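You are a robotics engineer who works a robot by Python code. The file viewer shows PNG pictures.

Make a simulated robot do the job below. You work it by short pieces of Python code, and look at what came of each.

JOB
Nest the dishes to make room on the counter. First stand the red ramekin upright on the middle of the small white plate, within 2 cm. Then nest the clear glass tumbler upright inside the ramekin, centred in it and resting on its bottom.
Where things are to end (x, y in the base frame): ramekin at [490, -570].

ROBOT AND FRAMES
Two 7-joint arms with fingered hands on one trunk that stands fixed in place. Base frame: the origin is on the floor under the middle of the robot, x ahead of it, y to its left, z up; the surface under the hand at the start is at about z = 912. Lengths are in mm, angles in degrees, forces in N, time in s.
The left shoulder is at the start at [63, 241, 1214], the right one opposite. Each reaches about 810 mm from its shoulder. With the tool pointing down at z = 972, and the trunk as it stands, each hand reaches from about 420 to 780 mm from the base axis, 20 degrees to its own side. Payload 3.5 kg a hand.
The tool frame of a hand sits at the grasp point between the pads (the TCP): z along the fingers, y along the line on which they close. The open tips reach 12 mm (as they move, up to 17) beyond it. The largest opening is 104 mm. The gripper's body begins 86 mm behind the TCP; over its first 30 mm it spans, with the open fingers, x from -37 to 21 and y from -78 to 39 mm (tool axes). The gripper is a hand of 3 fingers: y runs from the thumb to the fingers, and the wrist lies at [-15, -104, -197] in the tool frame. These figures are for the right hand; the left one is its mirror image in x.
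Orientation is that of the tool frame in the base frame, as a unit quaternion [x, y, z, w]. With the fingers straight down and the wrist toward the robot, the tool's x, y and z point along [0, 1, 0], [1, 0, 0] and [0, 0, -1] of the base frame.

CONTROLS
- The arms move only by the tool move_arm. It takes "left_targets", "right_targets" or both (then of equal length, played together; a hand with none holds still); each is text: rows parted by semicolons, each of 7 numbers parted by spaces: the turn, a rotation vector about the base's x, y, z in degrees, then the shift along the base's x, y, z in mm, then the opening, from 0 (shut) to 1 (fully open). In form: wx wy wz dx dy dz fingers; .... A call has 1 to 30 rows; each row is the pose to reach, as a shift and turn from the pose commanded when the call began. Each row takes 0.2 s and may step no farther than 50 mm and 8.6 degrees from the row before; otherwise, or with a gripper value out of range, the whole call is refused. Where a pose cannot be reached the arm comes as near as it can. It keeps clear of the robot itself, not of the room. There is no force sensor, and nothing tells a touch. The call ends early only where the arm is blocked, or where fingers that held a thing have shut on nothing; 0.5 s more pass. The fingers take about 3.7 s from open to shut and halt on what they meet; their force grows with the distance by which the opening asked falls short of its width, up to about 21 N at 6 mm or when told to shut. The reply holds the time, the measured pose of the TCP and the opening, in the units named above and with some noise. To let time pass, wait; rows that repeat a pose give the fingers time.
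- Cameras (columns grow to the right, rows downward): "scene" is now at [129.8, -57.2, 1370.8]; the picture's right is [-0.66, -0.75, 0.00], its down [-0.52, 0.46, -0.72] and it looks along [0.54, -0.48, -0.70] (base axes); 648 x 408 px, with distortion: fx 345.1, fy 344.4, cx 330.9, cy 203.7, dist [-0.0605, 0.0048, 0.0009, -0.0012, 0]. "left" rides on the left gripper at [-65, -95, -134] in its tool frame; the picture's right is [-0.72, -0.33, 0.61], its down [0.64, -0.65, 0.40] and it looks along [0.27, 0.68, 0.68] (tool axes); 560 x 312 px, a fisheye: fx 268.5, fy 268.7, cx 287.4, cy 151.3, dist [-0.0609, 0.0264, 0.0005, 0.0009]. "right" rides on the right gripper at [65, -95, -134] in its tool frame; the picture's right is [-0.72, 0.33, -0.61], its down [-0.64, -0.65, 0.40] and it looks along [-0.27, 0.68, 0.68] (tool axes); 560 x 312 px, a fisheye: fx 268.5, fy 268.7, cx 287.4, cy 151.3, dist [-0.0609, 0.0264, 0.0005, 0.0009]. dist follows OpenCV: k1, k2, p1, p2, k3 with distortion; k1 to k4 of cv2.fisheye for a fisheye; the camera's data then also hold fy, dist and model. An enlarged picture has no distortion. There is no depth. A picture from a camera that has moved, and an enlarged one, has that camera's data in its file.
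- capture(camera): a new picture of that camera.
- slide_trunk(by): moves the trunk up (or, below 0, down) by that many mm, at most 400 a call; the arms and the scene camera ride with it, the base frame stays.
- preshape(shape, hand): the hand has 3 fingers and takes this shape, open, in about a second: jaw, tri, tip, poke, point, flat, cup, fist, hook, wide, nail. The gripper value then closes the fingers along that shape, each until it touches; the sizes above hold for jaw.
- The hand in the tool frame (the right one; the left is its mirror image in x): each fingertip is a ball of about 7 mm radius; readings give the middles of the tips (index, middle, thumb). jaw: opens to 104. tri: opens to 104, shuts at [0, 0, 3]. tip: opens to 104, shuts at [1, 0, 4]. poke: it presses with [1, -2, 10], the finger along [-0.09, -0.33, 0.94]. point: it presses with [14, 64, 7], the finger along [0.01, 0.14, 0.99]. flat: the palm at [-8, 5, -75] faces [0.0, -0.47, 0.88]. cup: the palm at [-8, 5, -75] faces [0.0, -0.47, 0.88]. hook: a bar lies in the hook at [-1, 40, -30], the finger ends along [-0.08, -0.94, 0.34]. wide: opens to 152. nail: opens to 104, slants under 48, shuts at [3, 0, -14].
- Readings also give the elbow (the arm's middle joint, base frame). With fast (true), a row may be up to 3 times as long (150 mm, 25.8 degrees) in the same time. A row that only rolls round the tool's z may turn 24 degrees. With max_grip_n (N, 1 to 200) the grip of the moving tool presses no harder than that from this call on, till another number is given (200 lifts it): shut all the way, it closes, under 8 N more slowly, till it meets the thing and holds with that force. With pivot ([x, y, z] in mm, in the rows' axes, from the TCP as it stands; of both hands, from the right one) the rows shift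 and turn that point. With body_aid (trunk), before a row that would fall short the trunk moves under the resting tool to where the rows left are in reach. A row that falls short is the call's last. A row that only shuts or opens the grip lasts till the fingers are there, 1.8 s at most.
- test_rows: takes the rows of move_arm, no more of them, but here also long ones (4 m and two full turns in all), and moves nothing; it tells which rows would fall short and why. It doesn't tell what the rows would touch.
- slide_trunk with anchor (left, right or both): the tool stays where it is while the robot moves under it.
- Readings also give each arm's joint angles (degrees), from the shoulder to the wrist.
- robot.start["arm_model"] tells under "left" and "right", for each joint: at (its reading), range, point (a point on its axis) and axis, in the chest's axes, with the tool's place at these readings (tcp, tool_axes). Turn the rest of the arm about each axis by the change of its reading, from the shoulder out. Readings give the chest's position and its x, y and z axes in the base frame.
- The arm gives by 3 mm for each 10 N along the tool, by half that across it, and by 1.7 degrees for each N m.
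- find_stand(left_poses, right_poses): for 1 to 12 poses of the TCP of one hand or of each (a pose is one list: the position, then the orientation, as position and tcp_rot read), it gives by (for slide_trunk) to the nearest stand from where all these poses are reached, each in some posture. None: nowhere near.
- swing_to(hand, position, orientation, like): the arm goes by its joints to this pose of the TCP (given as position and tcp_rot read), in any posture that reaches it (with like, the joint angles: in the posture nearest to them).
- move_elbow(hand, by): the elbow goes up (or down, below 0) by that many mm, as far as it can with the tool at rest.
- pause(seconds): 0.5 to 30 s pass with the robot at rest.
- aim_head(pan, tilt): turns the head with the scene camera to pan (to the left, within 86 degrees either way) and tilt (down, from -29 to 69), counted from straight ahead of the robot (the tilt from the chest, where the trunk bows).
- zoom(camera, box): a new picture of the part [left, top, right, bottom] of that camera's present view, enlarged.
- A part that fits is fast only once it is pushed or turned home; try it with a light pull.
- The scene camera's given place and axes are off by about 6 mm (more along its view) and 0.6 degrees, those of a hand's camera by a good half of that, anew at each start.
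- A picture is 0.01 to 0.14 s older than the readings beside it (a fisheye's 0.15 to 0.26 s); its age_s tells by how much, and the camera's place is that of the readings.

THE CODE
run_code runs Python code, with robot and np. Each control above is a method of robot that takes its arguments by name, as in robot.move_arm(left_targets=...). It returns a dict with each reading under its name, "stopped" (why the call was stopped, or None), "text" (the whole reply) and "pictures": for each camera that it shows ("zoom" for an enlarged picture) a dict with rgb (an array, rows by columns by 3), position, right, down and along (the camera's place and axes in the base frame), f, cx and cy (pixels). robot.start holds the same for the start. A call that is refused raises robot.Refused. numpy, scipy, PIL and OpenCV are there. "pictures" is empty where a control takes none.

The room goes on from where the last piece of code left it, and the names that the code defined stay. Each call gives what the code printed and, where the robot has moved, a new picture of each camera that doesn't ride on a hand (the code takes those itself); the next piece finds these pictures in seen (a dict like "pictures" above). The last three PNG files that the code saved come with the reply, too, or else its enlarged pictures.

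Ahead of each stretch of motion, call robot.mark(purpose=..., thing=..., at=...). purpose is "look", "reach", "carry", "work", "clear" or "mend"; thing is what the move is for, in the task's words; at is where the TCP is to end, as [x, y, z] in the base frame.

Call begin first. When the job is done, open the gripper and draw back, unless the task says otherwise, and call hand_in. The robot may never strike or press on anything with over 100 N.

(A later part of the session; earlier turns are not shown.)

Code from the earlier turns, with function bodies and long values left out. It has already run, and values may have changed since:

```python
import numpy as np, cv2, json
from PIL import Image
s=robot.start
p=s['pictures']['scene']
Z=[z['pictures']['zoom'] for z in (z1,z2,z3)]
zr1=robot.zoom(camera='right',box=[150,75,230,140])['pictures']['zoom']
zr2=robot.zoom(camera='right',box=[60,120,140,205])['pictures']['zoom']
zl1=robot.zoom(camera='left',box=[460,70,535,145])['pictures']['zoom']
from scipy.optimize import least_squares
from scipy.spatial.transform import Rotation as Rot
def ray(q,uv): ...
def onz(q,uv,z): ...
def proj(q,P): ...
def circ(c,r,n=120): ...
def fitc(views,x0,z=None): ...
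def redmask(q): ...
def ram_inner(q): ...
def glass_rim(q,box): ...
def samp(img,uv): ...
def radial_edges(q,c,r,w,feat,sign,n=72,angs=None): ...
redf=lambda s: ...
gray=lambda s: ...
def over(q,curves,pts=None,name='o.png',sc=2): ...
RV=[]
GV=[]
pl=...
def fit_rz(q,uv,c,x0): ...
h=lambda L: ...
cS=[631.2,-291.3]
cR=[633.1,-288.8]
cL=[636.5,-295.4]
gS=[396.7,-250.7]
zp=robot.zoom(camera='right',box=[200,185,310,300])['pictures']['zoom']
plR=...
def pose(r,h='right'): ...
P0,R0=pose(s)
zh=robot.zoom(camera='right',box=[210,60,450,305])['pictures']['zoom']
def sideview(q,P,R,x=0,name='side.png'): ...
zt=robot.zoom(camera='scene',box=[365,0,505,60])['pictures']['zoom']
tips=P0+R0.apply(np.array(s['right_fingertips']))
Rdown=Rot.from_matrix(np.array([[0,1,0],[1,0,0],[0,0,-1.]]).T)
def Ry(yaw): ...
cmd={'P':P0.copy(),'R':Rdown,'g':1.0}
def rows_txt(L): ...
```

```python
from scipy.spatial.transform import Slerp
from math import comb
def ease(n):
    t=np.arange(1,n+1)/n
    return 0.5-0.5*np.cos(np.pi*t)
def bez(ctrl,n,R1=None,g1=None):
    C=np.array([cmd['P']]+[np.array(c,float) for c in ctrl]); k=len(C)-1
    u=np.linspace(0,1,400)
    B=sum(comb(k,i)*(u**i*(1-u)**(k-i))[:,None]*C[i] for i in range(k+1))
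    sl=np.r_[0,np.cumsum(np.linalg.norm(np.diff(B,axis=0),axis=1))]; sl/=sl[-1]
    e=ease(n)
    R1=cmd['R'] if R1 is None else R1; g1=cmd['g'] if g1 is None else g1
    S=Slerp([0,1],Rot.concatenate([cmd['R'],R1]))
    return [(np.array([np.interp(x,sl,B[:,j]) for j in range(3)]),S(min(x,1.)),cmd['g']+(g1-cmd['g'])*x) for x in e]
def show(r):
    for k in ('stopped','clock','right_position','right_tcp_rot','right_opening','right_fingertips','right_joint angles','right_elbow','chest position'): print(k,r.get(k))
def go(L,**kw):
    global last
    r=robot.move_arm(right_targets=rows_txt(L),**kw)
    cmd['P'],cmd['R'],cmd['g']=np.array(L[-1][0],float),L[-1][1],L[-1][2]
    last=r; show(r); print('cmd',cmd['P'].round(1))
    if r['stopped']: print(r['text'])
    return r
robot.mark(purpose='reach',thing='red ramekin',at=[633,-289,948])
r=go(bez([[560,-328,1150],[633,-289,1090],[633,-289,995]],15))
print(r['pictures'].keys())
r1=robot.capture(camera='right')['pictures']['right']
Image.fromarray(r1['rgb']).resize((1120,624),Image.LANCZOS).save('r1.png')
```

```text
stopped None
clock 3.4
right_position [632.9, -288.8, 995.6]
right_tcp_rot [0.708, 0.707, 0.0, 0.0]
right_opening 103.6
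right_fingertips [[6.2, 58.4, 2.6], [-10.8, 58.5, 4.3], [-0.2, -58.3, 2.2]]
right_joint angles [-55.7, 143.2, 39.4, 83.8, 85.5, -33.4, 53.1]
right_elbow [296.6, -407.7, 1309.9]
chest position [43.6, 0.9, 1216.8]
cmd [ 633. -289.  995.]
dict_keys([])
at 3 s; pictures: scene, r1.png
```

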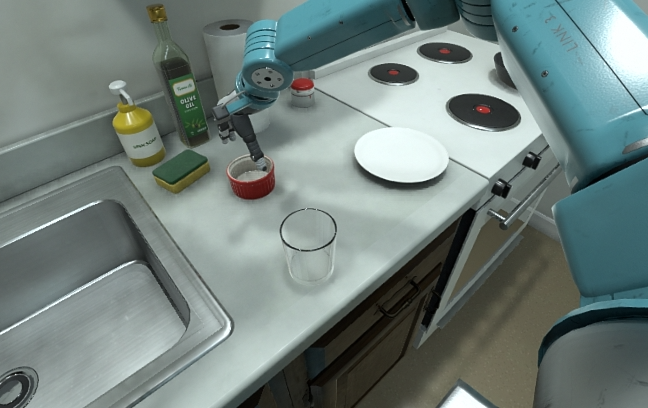

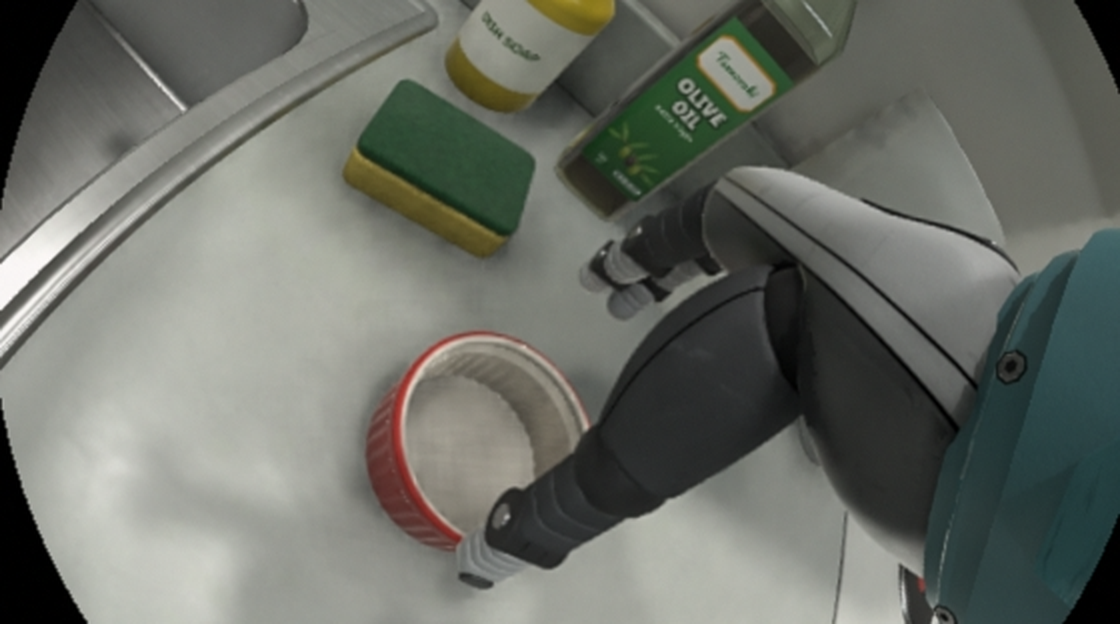

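```python
zr3=robot.zoom(camera='right',box=[175,155,315,295])['pictures']['zoom']
c=np.array([633,-289,956.]); rr=43.3
angs=np.arange(-60,160,4)
for w in (10,4,2.5):
    e=radial_edges(zr3,c,rr,w,redf,1,angs=angs)
    x,rm=fitc([(zr3,e)],[c[0],c[1],rr,956],z=956); c[:2]=x[:2]; rr=x[2]
print(x,rm)
RV3=(zr3,e)
print('two right views',fitc([RV[1],RV3],[633,-289,43,956]))
over(zr3,[circ(c,rr)],e,'a.png')
zs=robot.zoom(camera='scene',box=[200,100,300,205])['pictures']['zoom']
P1,R1=pose(last)
tips=P1+R1.apply(np.array(last['right_fingertips']))
over(zs,[],proj(zs,tips),'b.png')
zl=robot.zoom(camera='left',box=[450,40,560,160])['pictures']['zoom']
over(zl,[],proj(zl,tips),'c.png');
```

```text
[ 631.6 -290.3   43.2] 0.32
two right views (array([ 629.9, -289.3,   42.7,  959.5]), np.float64(0.47))
at 3 s; pictures: a.png, b.png, c.png
```

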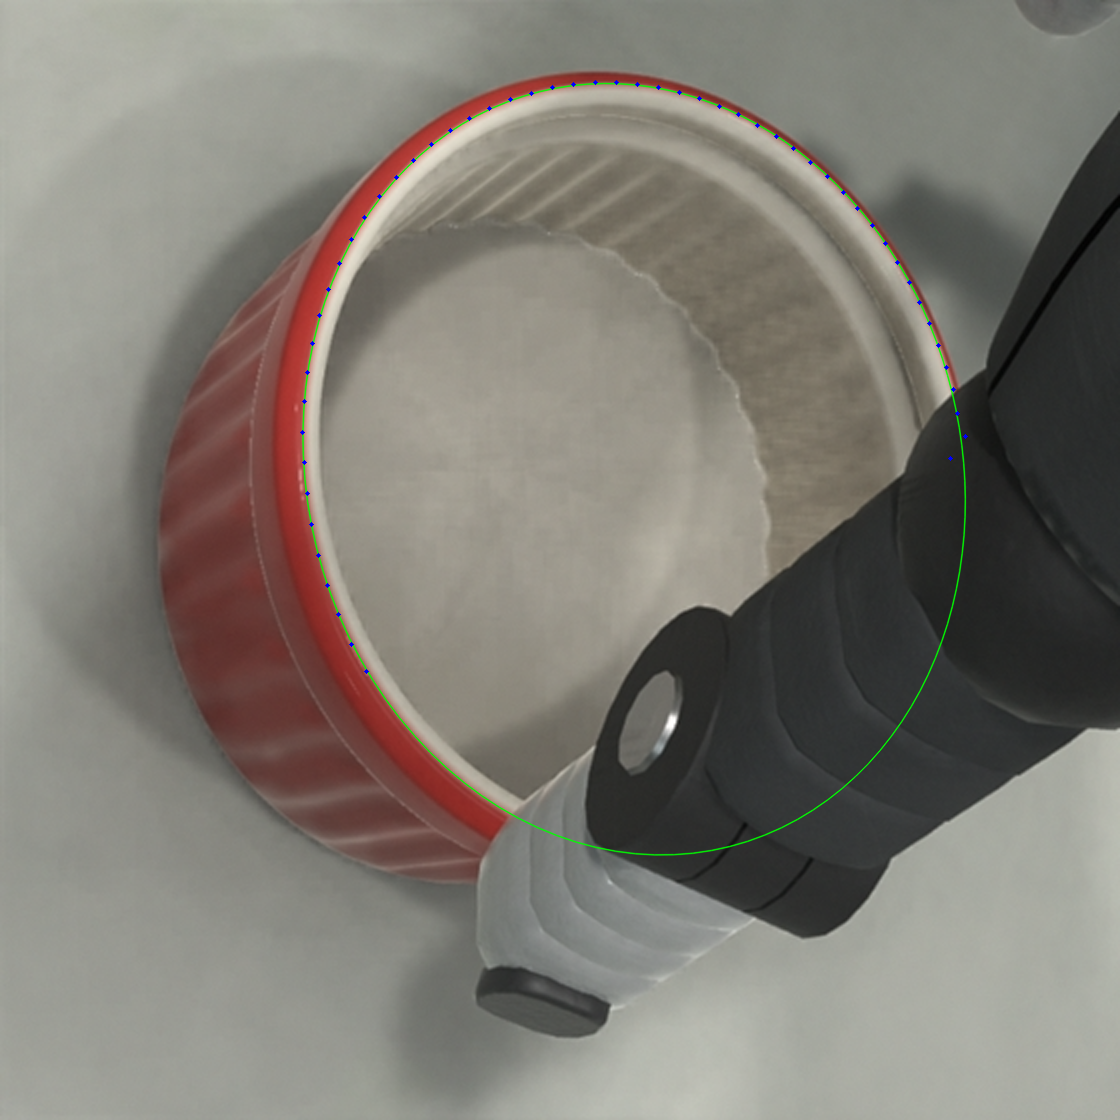

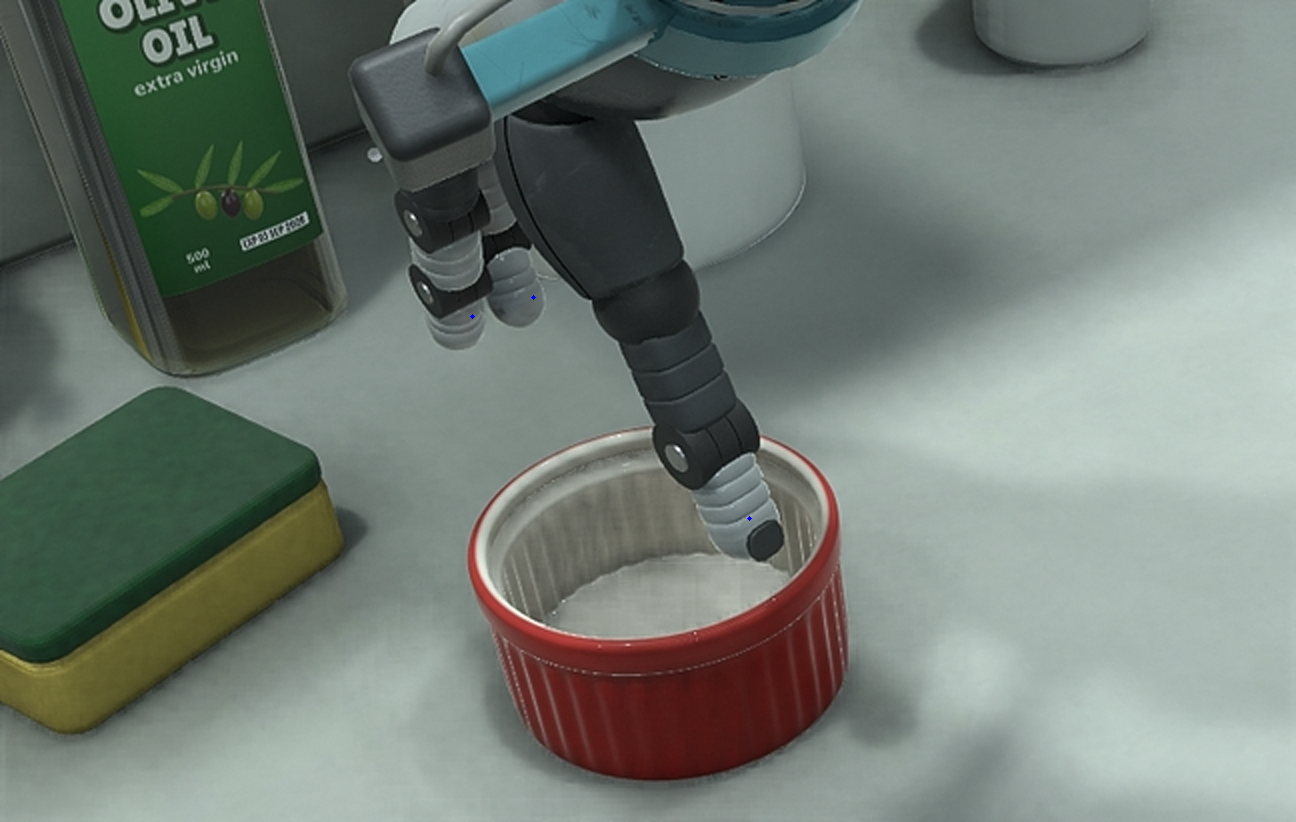

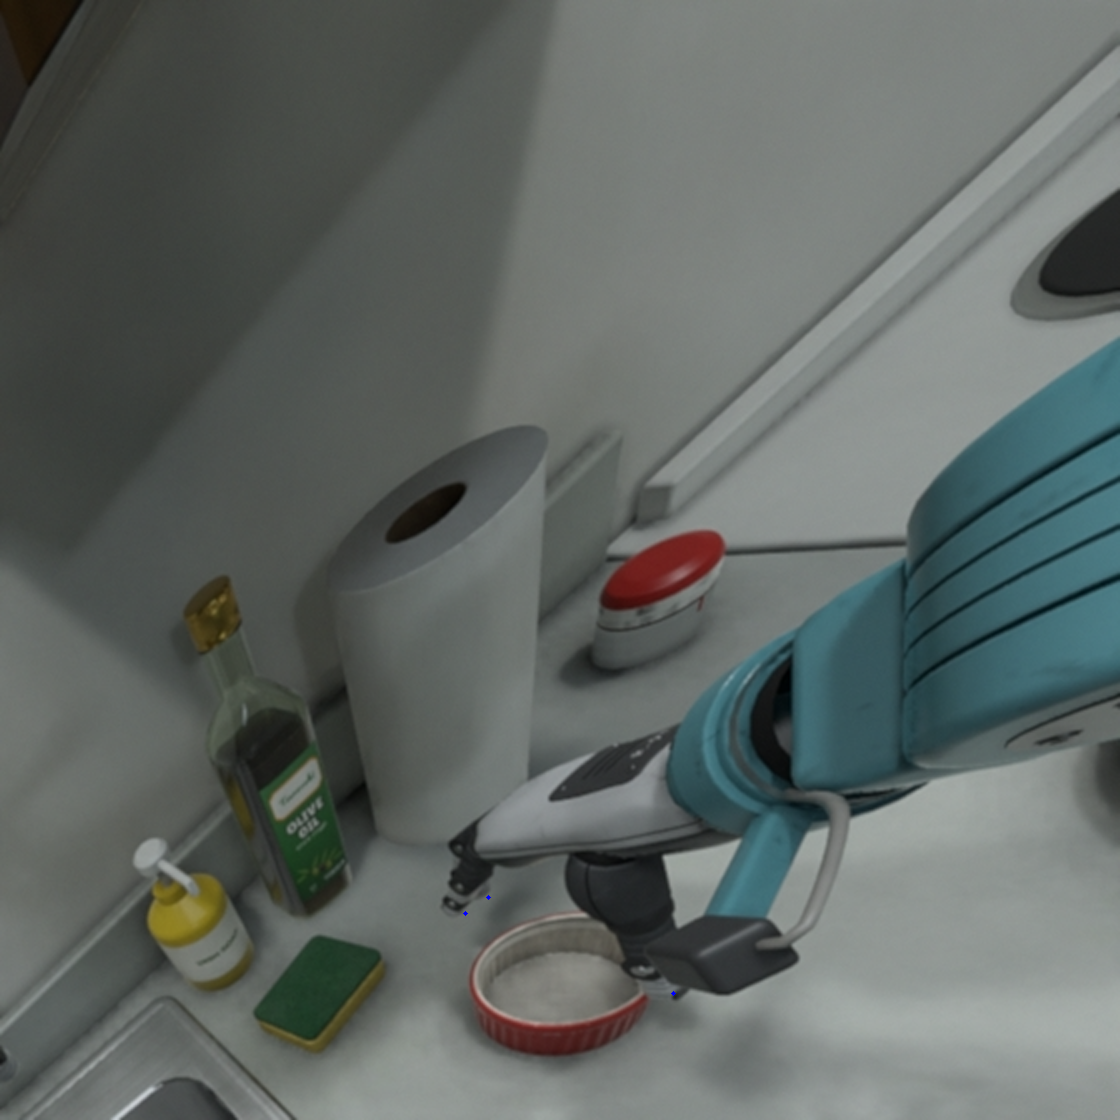

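```python
zf=robot.zoom(camera='right',box=[280,112,340,172])['pictures']['zoom']
zth=robot.zoom(camera='right',box=[215,240,280,305])['pictures']['zoom']
zs2=robot.zoom(camera='scene',box=[212,120,275,175])['pictures']['zoom']
over(zf,[],proj(zf,tips),'a.png');over(zth,[],proj(zth,tips),'b.png');over(zs2,[],proj(zs2,tips),'c.png');
```

```text
at 3 s; pictures: a.png, b.png, c.png
```

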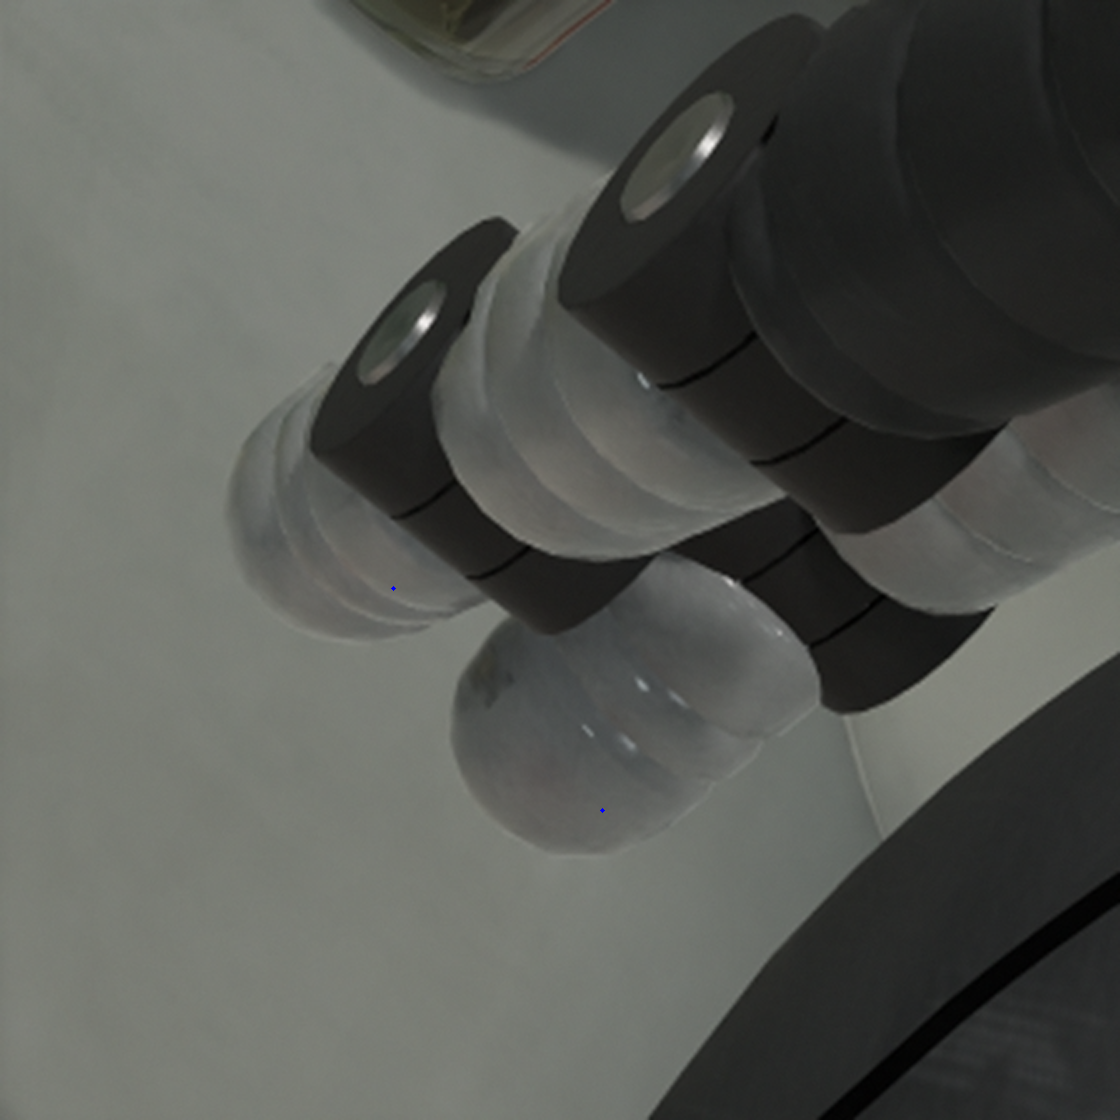

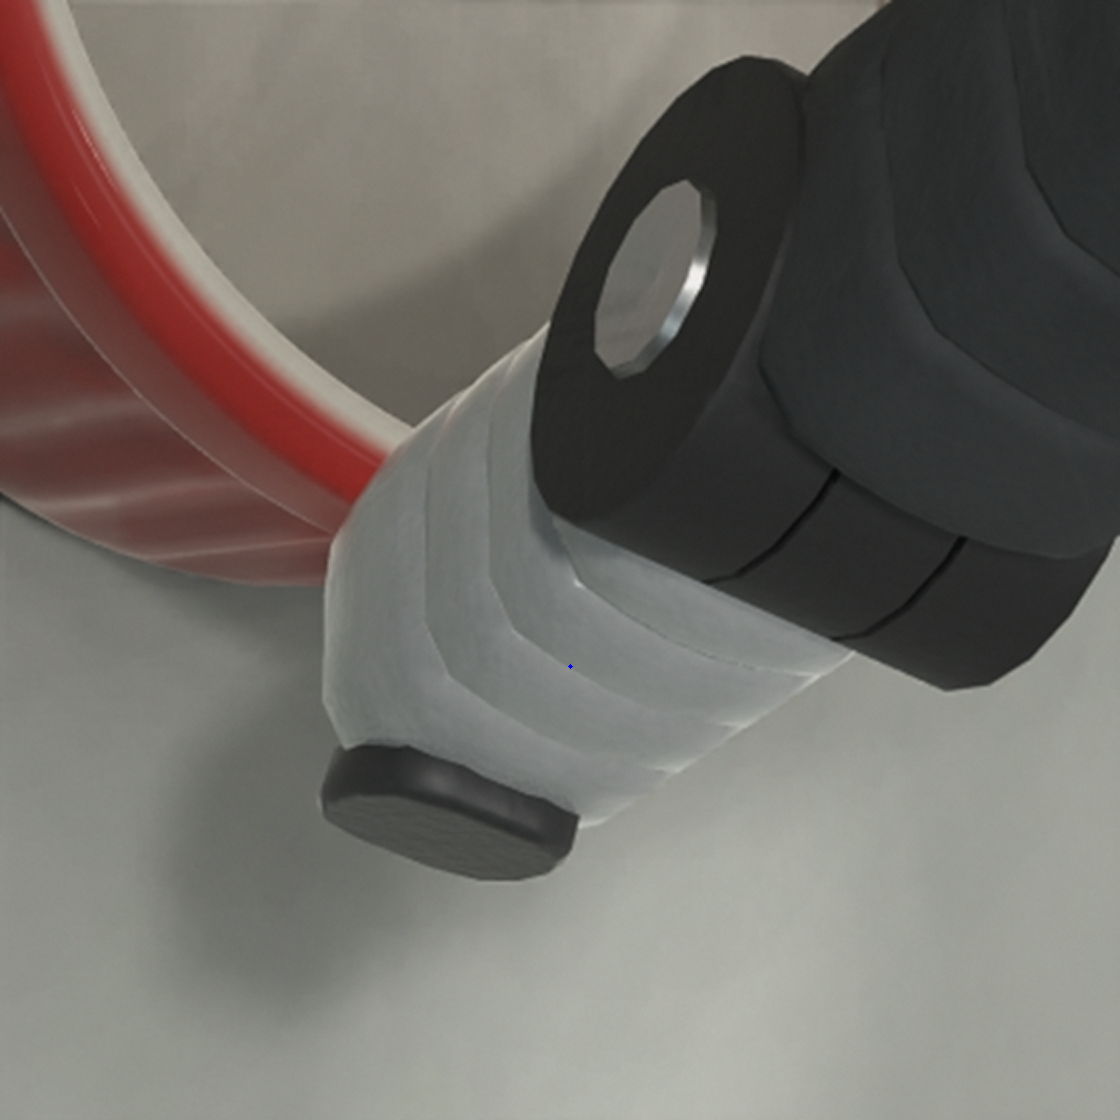

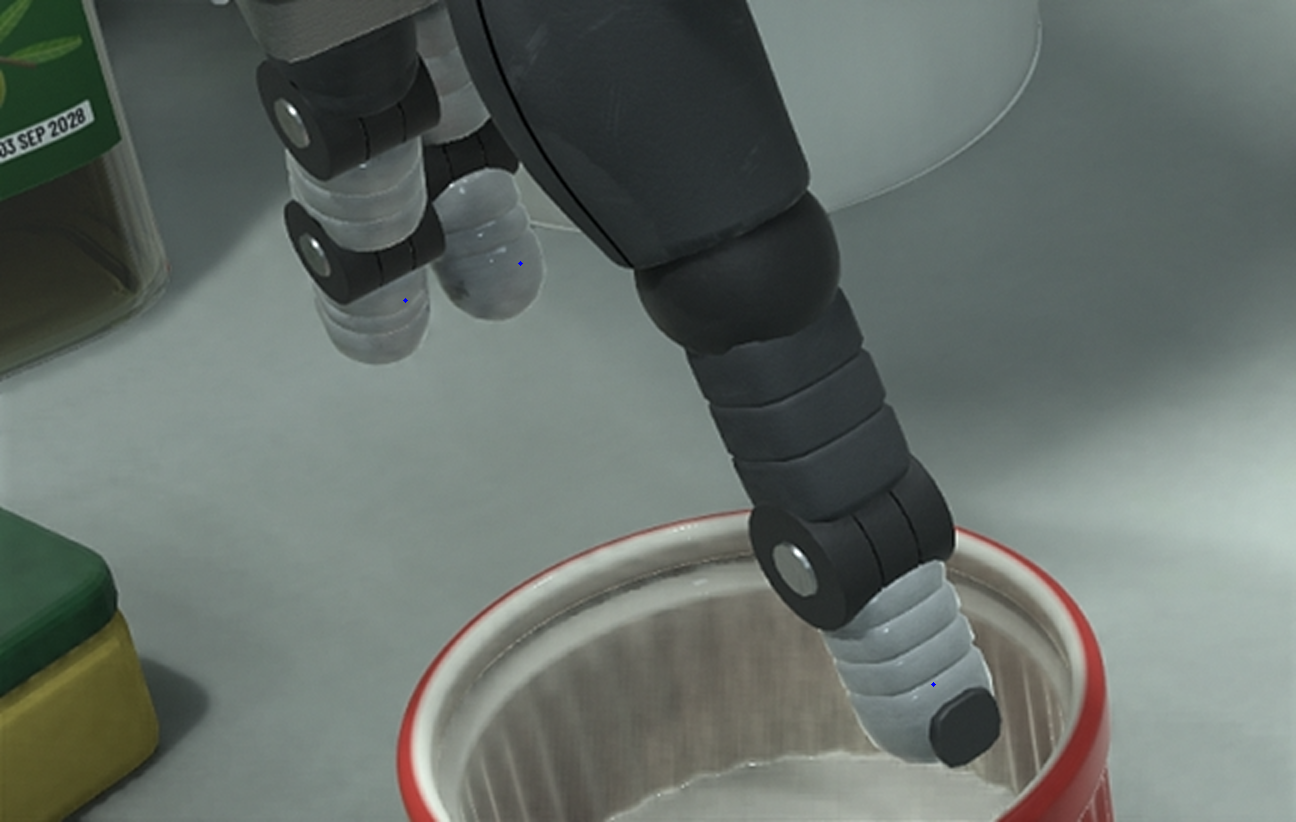

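```python
def corr(q,x):
    A=np.stack([q['right'],q['down'],q['along']],1)
    A2=A@Rot.from_rotvec(x[3:6],degrees=True).as_matrix()
    o=dict(q); o['position']=q['position']+A@x[:3]; o['right'],o['down'],o['along']=A2.T
    return o
def perp(q,uv,P):
    d=ray(q,uv); v=np.atleast_2d(P)-q['position']
    return (v-d*(v*d).sum(1,keepdims=True)).ravel()
def clean(q,e,z):
    x,_=fitc([(q,e)],[*onz(q,e,z)[:,:2].mean(0),42,z],z=z)
    d=np.linalg.norm(onz(q,e,z)[:,:2]-x[:2],axis=1)-x[2]
    return e[np.abs(d)<0.6]
def cres(q,e,c,sig):  # c=(x,y,r,z)
    return (np.linalg.norm(onz(q,e,c[3])[:,:2]-c[:2],axis=1)-c[2])/sig/np.sqrt(len(e)/3)
tl=np.array(last['right_fingertips'])
tips0=P0+Rdown.apply(tl); tips1=P1+Rdown.apply(tl)
ramobs=[('s',RV[0][0],clean(*RV[0],956)),('r',RV[1][0],clean(*RV[1],956)),('l',RV[2][0],clean(*RV[2],956)),('r',zr3,clean(*RV3,956))]
globs=[('s',*GV[0]),('r',*GV[1])]
plobs=[('s',Z[2],pl),('r',zp,plR)]
def BA(x):
    C={'s':x[0:6],'r':x[6:12],'l':x[12:18]}
    out=[C['s']/[4,4,6,.4,.4,.4],C['r']/[2.2,2.2,3.5,.25,.25,.25],C['l']/[2.2,2.2,3.5,.25,.25,.25]]
    ram,gl,pt=x[18:22],x[22:26],x[26:30]; D=x[30:36].reshape(2,3)
    for k,q,e in ramobs: out.append(cres(corr(q,C[k]),e,ram,0.4))
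    for k,q,e in globs: out.append(cres(corr(q,C[k]),e,gl,0.6))
    for k,q,e in plobs: out.append(cres(corr(q,C[k]),e,pt,0.8))
    out.append(perp(corr(zf,C['r']),h([[362,508],[582,722]]),tips1[:2])/0.7)
    out.append(perp(corr(zth,C['r']),h([[520,640]]),tips1[2:])/1.0)
    out.append(perp(corr(zs2,C['s']),h([[375,310],[491,268],[922,700]]),tips1)/0.8)
    out.append(perp(corr(zt,C['s']),h([[201,230],[285,218],[1018,415]]),tips0)/0.8)
    out.append(perp(corr(zth,C['r']),h([[648,277]]),P1+Rdown.apply(D[0]))/0.4)
    out.append(perp(corr(zf,C['r']),h([[397,330]]),P1+Rdown.apply(D[1]))/0.4)
    out.append(perp(corr(zs2,C['s']),h([[792,570],[312,256]]),P1+Rdown.apply(D))/0.5)
    out.append(perp(corr(zt,C['s']),h([[978,215],[208,112]]),P0+Rdown.apply(D))/0.5)
    return np.concatenate(out)
x0=np.r_[np.zeros(18),630,-290,43,957,400,-250,40,1003,490,-570,100,935,10,-50,-20,14,55,-12]
sol=least_squares(BA,x0); X=sol.x
sd=np.sqrt(np.diag(np.linalg.inv(sol.jac.T@sol.jac)))
np.set_printoptions(suppress=True,linewidth=150)
print('cost',2*sol.cost)
for n,a,b in (('scene',0,6),('right',6,12),('left',12,18),('ram',18,22),('glass',22,26),('plate',26,30),('discs',30,36)): print(n,X[a:b].round(2),sd[a:b].round(2))
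CS,CR,CL=X[0:6],X[6:12],X[12:18]
print('ram bottom S',fit_rz(corr(Z[0],CS),h([[460,636],[500,668],[560,692],[640,702],[720,694],[800,667],[860,632],[905,592],[927,555]]),X[18:20],[42,912]))
print('ram bottom R',fit_rz(corr(zr3,CR),h([[185,410],[165,480],[160,560],[172,640],[205,720],[260,797],[330,852],[410,879],[465,883]]),X[18:20],[42,912]))
print('ram floor R',fit_rz(corr(zr3,CR),h([[400,232],[470,222],[550,230],[620,262],[680,308],[725,370],[755,450],[768,530]]),X[18:20],[38,918]))
print('ram step R',fit_rz(corr(zr3,CR),h([[480,160],[560,141],[640,148],[720,184],[790,245],[845,320],[880,400],[895,465]]),X[18:20],[38,945]))
print('glass bottom S',fit_rz(corr(Z[1],CS),h([[500,672],[530,705],[580,731],[650,743],[720,732],[780,702],[820,660]]),X[22:24],[35,912]))
```

```text
cost 36.18829011228772
scene [-1.74 -1.51 13.63  0.08  0.05  0.34] [1.65 1.63 1.09 0.16 0.14 0.14]
right [ 1.82  3.51  1.39  0.   -0.05 -0.03] [0.5  0.54 1.11 0.11 0.1  0.16]
left [ 2.81  2.   -0.9  -0.15  0.2   0.24] [1.71 1.54 2.18 0.22 0.2  0.21]
ram [ 628.32 -292.96   42.71  959.04] [1.07 0.65 0.17 1.09]
glass [ 400.38 -252.87   40.02 1003.21] [0.97 0.91 0.28 1.37]
plate [ 489.68 -575.47   99.62  931.84] [1.7  1.93 0.59 2.18]
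discs [ 10.3  -53.09 -18.98  15.25  51.98 -12.83] [0.66 0.72 0.72 0.65 0.97 0.71]
ram bottom S (array([ 42.6, 913.9]), np.float64(0.21))
ram bottom R (array([ 42.4, 915.2]), np.float64(0.21))
ram floor R (array([ 38. , 920.1]), np.float64(0.25))
ram step R (array([ 39.3, 947.6]), np.float64(0.3))
glass bottom S (array([ 35.3, 913.9]), np.float64(0.28))
at 3 s; pictures: none, as the robot has not moved
```

```python
robot.mark(purpose='reach',thing='red ramekin',at=[628,-292,952])
L=bez([[628,-291.8,985],[628,-291.8,975],[628,-291.8,952]],6)
r=go(L)
qa=robot.zoom(camera='right',box=[185,115,375,305])['pictures']['zoom']
sa=robot.zoom(camera='scene',box=[205,135,295,205])['pictures']['zoom']
over(corr(qa,CR),[circ([X[18],X[19],X[21]],X[20])],None,'a.png')
over(corr(sa,CS),[circ([X[18],X[19],X[21]],X[20])],None,'b.png');
```

```text
stopped None
clock 4.8
right_position [628.9, -290.9, 952.5]
right_tcp_rot [0.708, 0.707, 0.0, 0.0]
right_opening 103.6
right_fingertips [[6.2, 58.4, 2.6], [-10.8, 58.5, 4.3], [-0.2, -58.3, 2.2]]
right_joint angles [-60.1, 143.6, 37.4, 83.8, 78.2, -29.2, 60.1]
right_elbow [305.1, -406.0, 1288.1]
chest position [43.6, 1.0, 1216.8]
cmd [ 628.  -291.8  952. ]
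at 5 s; pictures: scene, a.png, b.png
```

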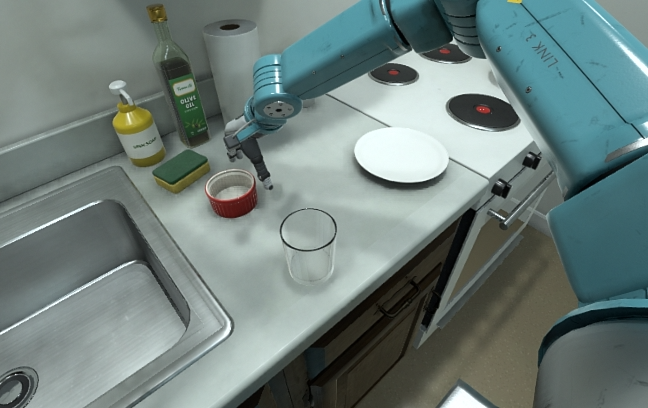

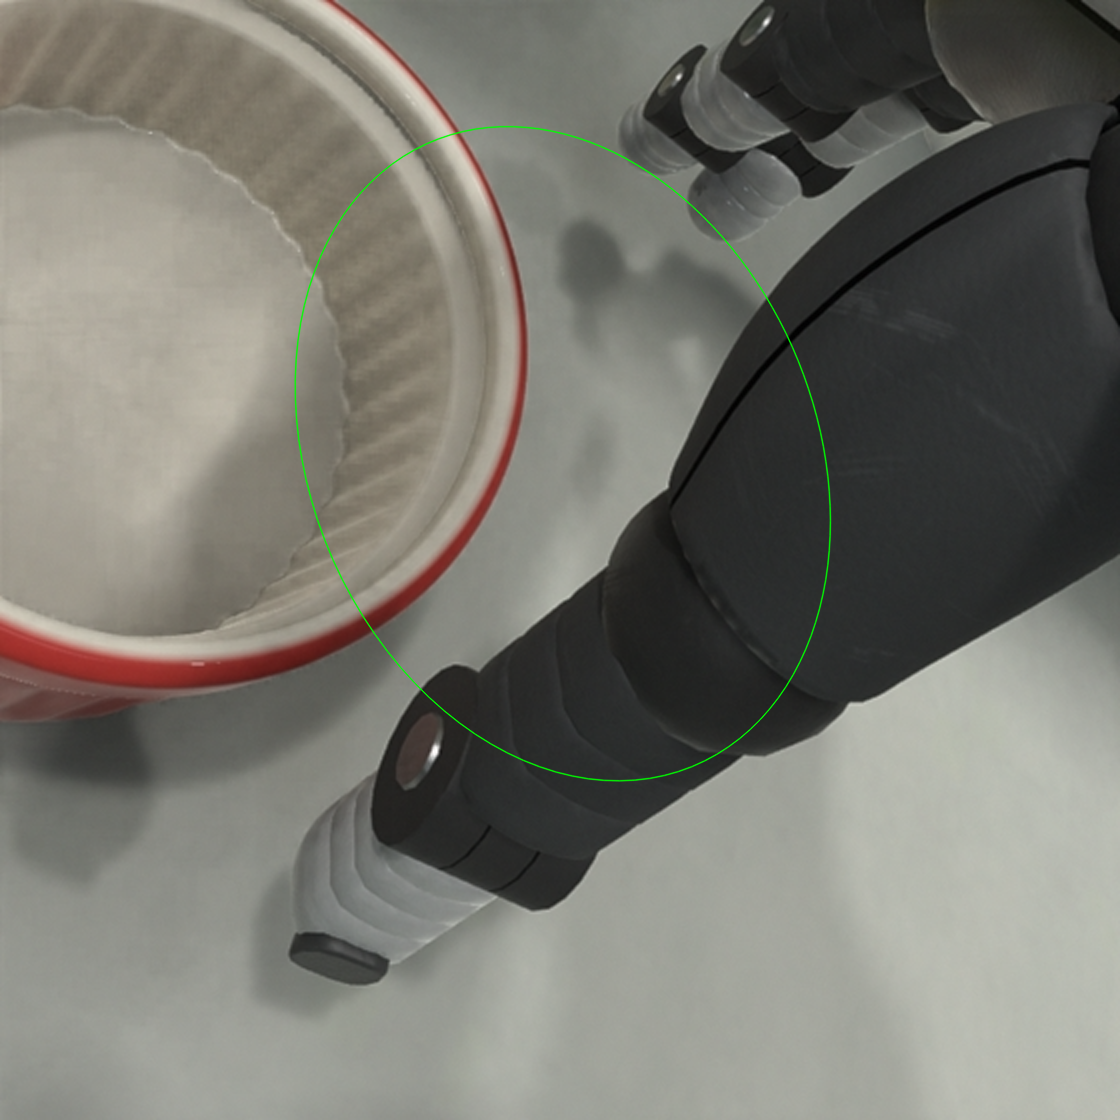

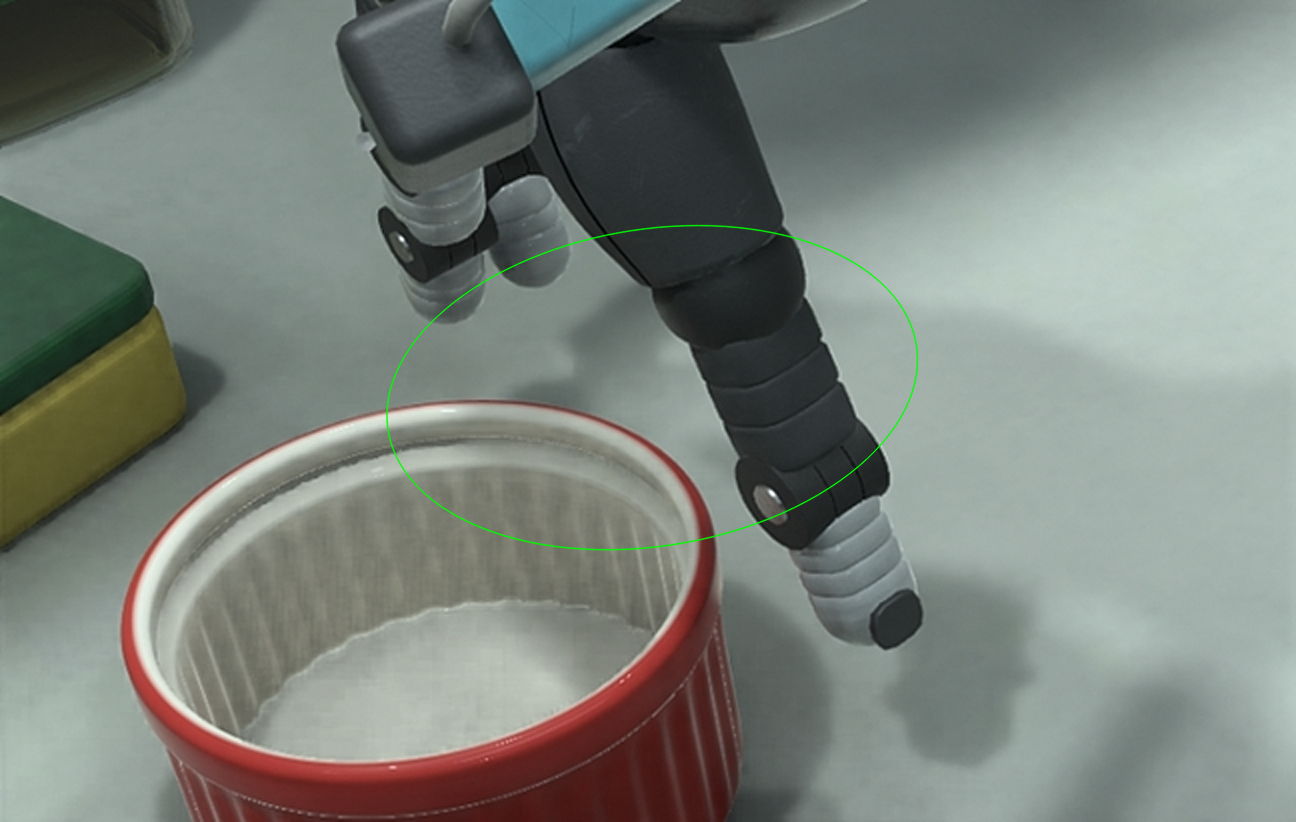

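```python
print(last['text'])
qb=robot.zoom(camera='right',box=[130,85,300,255])['pictures']['zoom']
sb=robot.zoom(camera='scene',box=[190,158,275,228])['pictures']['zoom']
def find_ram(q,c,rr=42.7,angs=None,ws=(14,6,3,2)):
    c=np.array(c,float)
    for w in ws:
        e=radial_edges(q,c,rr,w,redf,1,angs=angs)
        x,rm=fitc([(q,e)],[c[0],c[1],rr,c[2]],z=c[2]); c[:2]=x[:2]; rr=x[2]
    d=np.linalg.norm(onz(q,e,c[2])[:,:2]-c[:2],axis=1)-rr
    e=e[np.abs(d)<0.6]
    x,rm=fitc([(q,e)],[c[0],c[1],rr,c[2]],z=c[2])
    print('rim',x,rm,len(e)); return x,e
def find_glass(q,c,rr=40,angs=None,ws=(8,4,2)):
    c=np.array(c,float)
    for w in ws:
        e=radial_edges(q,c,rr,w,gray,1,angs=angs)
        x,rm=fitc([(q,e)],[c[0],c[1],rr,c[2]],z=c[2]); c[:2]=x[:2]; rr=x[2]
    d=np.linalg.norm(onz(q,e,c[2])[:,:2]-c[:2],axis=1)-rr
    e=e[np.abs(d)<1.0]
    x,rm=fitc([(q,e)],[c[0],c[1],rr,c[2]],z=c[2])
    print('glass rim',x,rm,len(e)); return x,e
g=onz(corr(sa,CS),h([[418,583]]),959)[0]; print(g)
xa,ea=find_ram(corr(qb,CR),g); xb,eb=find_ram(corr(sb,CS),g)
print(fitc([(corr(qb,CR),ea),(corr(sb,CS),eb)],[*g[:2],42.7,959]))
sg=robot.zoom(camera='scene',box=[260,195,360,295])['pictures']['zoom']
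find_glass(corr(sg,CS),[400,-253,1003.2])
over(corr(qb,CR),[circ([*xa[:2],959],xa[2])],ea,'a.png')
over(corr(sb,CS),[circ([*xb[:2],959],xb[2])],eb,'b.png')
r2=robot.capture(camera='right')['pictures']['right']
Image.fromarray(r2['rgb']).resize((1120,624),Image.LANCZOS).save('r2.png')
```

```text
clock: 4.8
left_position: [560.1, -14.1, 1238.2]
left_tcp_rot: [0.707, 0.707, 0.0, 0.0]
left_opening: 103.5
left_shape: jaw
left_fingertips: [[-5.1, 58.7, 2.6], [11.3, 59.2, 3.6], [-0.2, -59.2, 1.5]]
left_joint angles: [102.6, -3.7, -49.6, 69.2, 42.4, -111.0, 51.7]
left_elbow: [360.7, 197.7, 1262.7]
right_position: [628.9, -290.9, 952.5]
right_tcp_rot: [0.708, 0.707, 0.0, 0.0]
right_opening: 103.6
right_shape: jaw
right_fingertips: [[6.2, 58.4, 2.6], [-10.8, 58.5, 4.3], [-0.2, -58.3, 2.2]]
right_joint angles: [-60.1, 143.6, 37.4, 83.8, 78.2, -29.2, 60.1]
right_elbow: [305.1, -406.0, 1288.1]
right joints allow a turn about the tool's z of: [30.0, -10.0]
trunk travel left (down, up): [-311.0, 444.0]
chest position: [43.6, 1.0, 1216.8]
chest axes: [[0.9929, 0.0, -0.1191], [0.0, 1.0, 0.0], [0.1191, 0.0, 0.9929]]
head pan, tilt: [-41.6, 44.1]
[ 609.23331783 -238.52412688  959.        ]
rim [ 611.1 -240.1   42.5] 0.23 72
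rim [ 611.2 -239.8   42.7] 0.3 72
(array([ 611.4, -240. ,   42.7,  958.7]), np.float64(0.31))
glass rim [ 400.5 -253.    40.1] 0.35 69
at 5 s; pictures: a.png, b.png, r2.png
```

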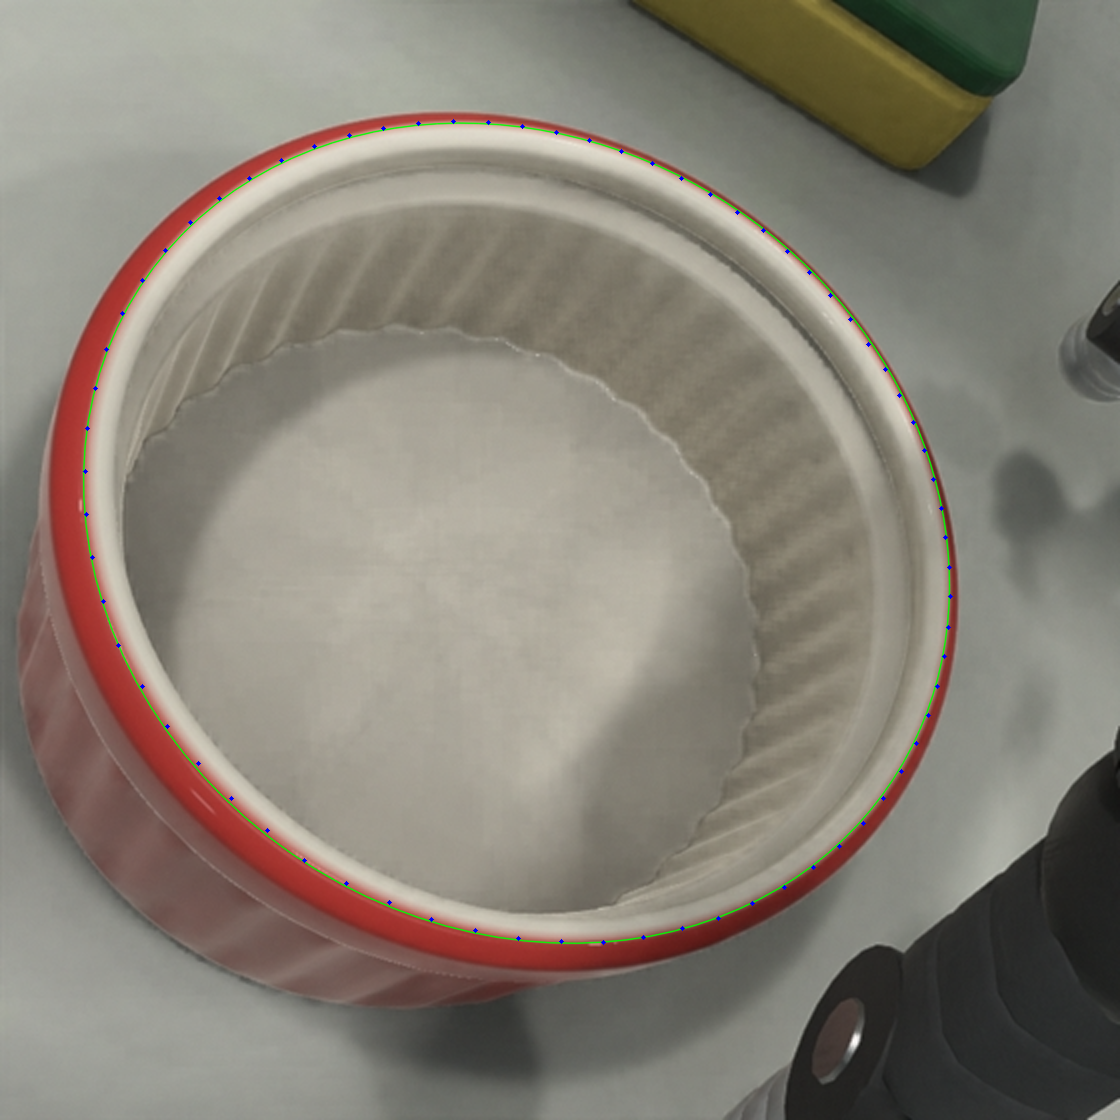

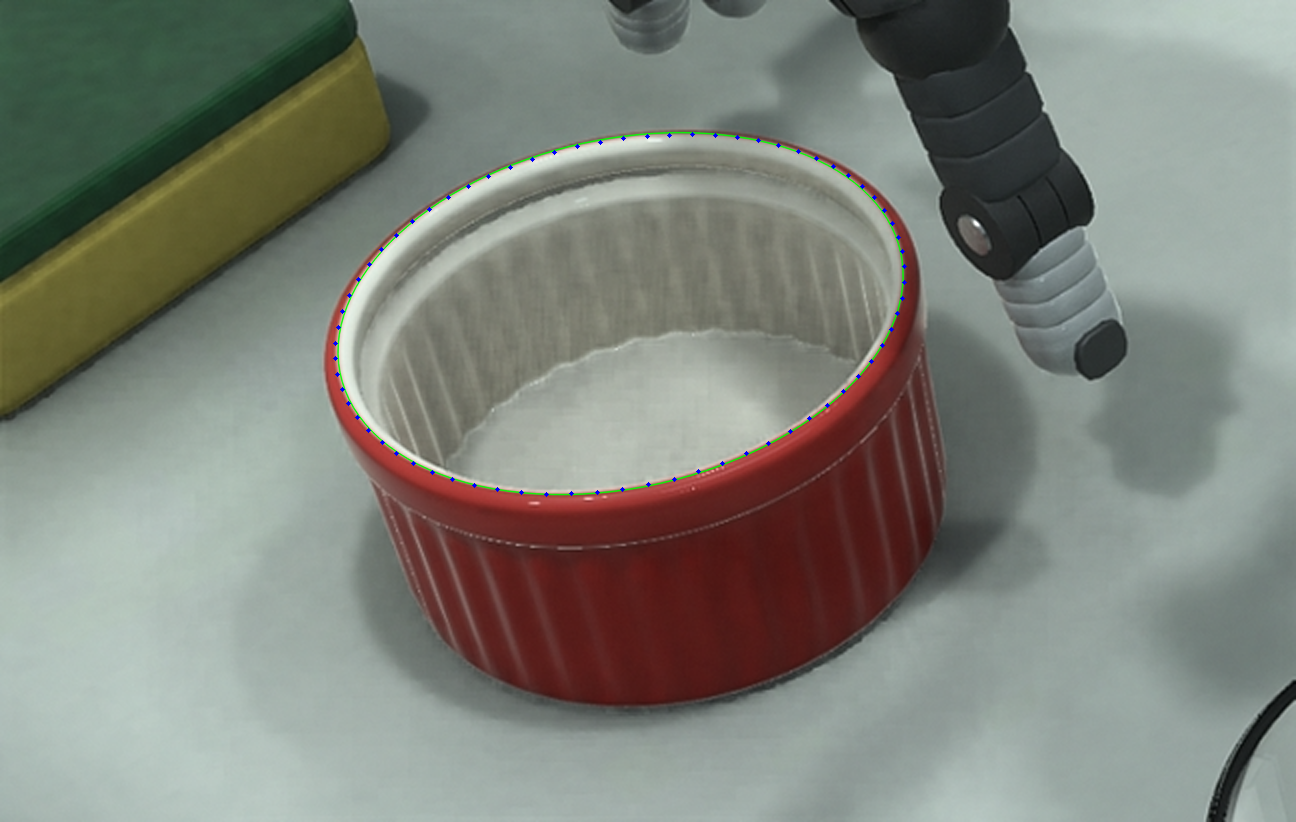

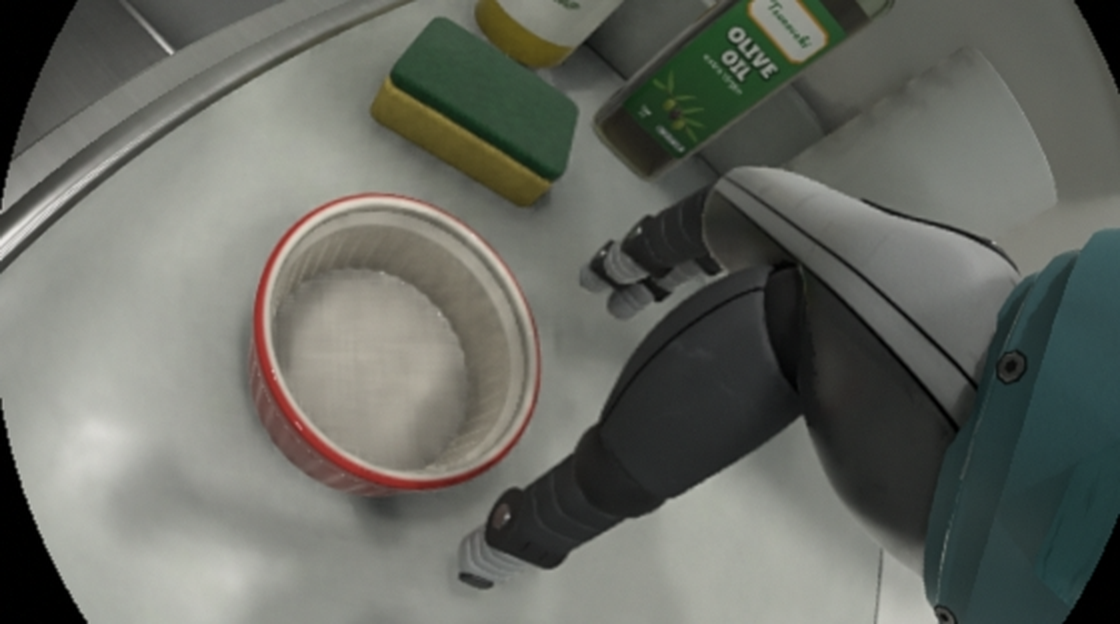

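```python
G=np.array([610.7,-239,952])
L=bez([[628,-291.8,1000],[628,-291.8,1000],[G[0],G[1],1000],[G[0],G[1],1000],G],12)
print(np.array([l[0] for l in L]).round(1))
t=robot.test_rows(right_targets=rows_txt(L)); print(t['text'])
L2=L+[([611,-240,1010],Rdown,1),([490,-573,1010],Rdown,1),([490,-573,955],Rdown,1),([490,-570,1060],Rdown,1),([400,-250,1060],Rdown,1),([400,-250,990],Rdown,1),([400,-250,1080],Rdown,1),([490,-570,1080],Rdown,1),([490,-570,1000],Rdown,1)]
t=robot.test_rows(right_targets=rows_txt(L2)); print(t['text'])
```

```text
[[ 628.  -291.8  954.1]
 [ 628.  -291.8  960.3]
 [ 627.9 -291.5  970.2]
 [ 627.2 -289.3  982.8]
 [ 624.2 -280.2  993.8]
 [ 619.4 -265.4  997. ]
 [ 614.5 -250.6  993.8]
 [ 611.5 -241.5  982.8]
 [ 610.8 -239.3  970.2]
 [ 610.7 -239.   960.3]
 [ 610.7 -239.   954.1]
 [ 610.7 -239.   952. ]]
every row is in reach
right fingertips at the last pose, as now bent (base frame): [[669.0, -233.0, 949.0], [670.0, -250.0, 948.0], [552.0, -239.0, 950.0]]
every row is in reach
right fingertips at the last pose, as now bent (base frame): [[549.0, -564.0, 997.0], [550.0, -581.0, 996.0], [432.0, -570.0, 998.0]]
at 5 s; pictures: scene
```

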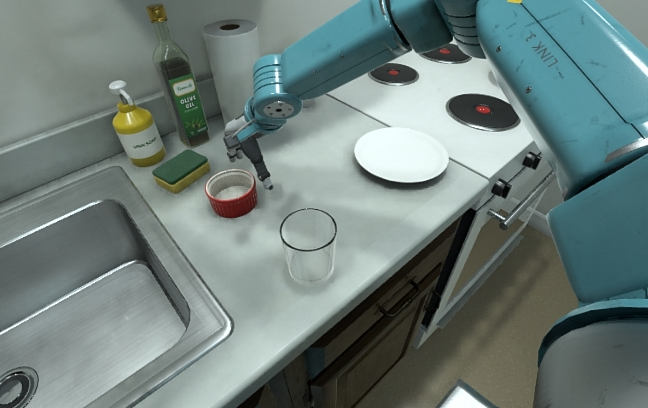

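```python
robot.mark(purpose='mend',thing='red ramekin',at=[611,-239,952])
r=go(L)
qa=robot.zoom(camera='right',box=[185,115,375,305])['pictures']['zoom']
sa=robot.zoom(camera='scene',box=[190,150,280,225])['pictures']['zoom']
over(corr(qa,CR),[circ([611.2,-240,959],42.7)],None,'a.png')
over(corr(sa,CS),[circ([611.2,-240,959],42.7)],None,'b.png');
```

```text
stopped None
clock 7.6
right_position [611.2, -239.8, 950.7]
right_tcp_rot [0.708, 0.707, 0.0, 0.0]
right_opening 103.6
right_fingertips [[6.2, 58.4, 2.6], [-10.8, 58.5, 4.3], [-0.2, -58.3, 2.2]]
right_joint angles [-60.6, 145.9, 41.7, 90.9, 67.8, -35.7, 73.9]
right_elbow [314.1, -393.8, 1292.3]
chest position [42.5, 0.5, 1215.8]
cmd [ 610.7 -239.   952. ]
at 8 s; pictures: scene, a.png, b.png
```

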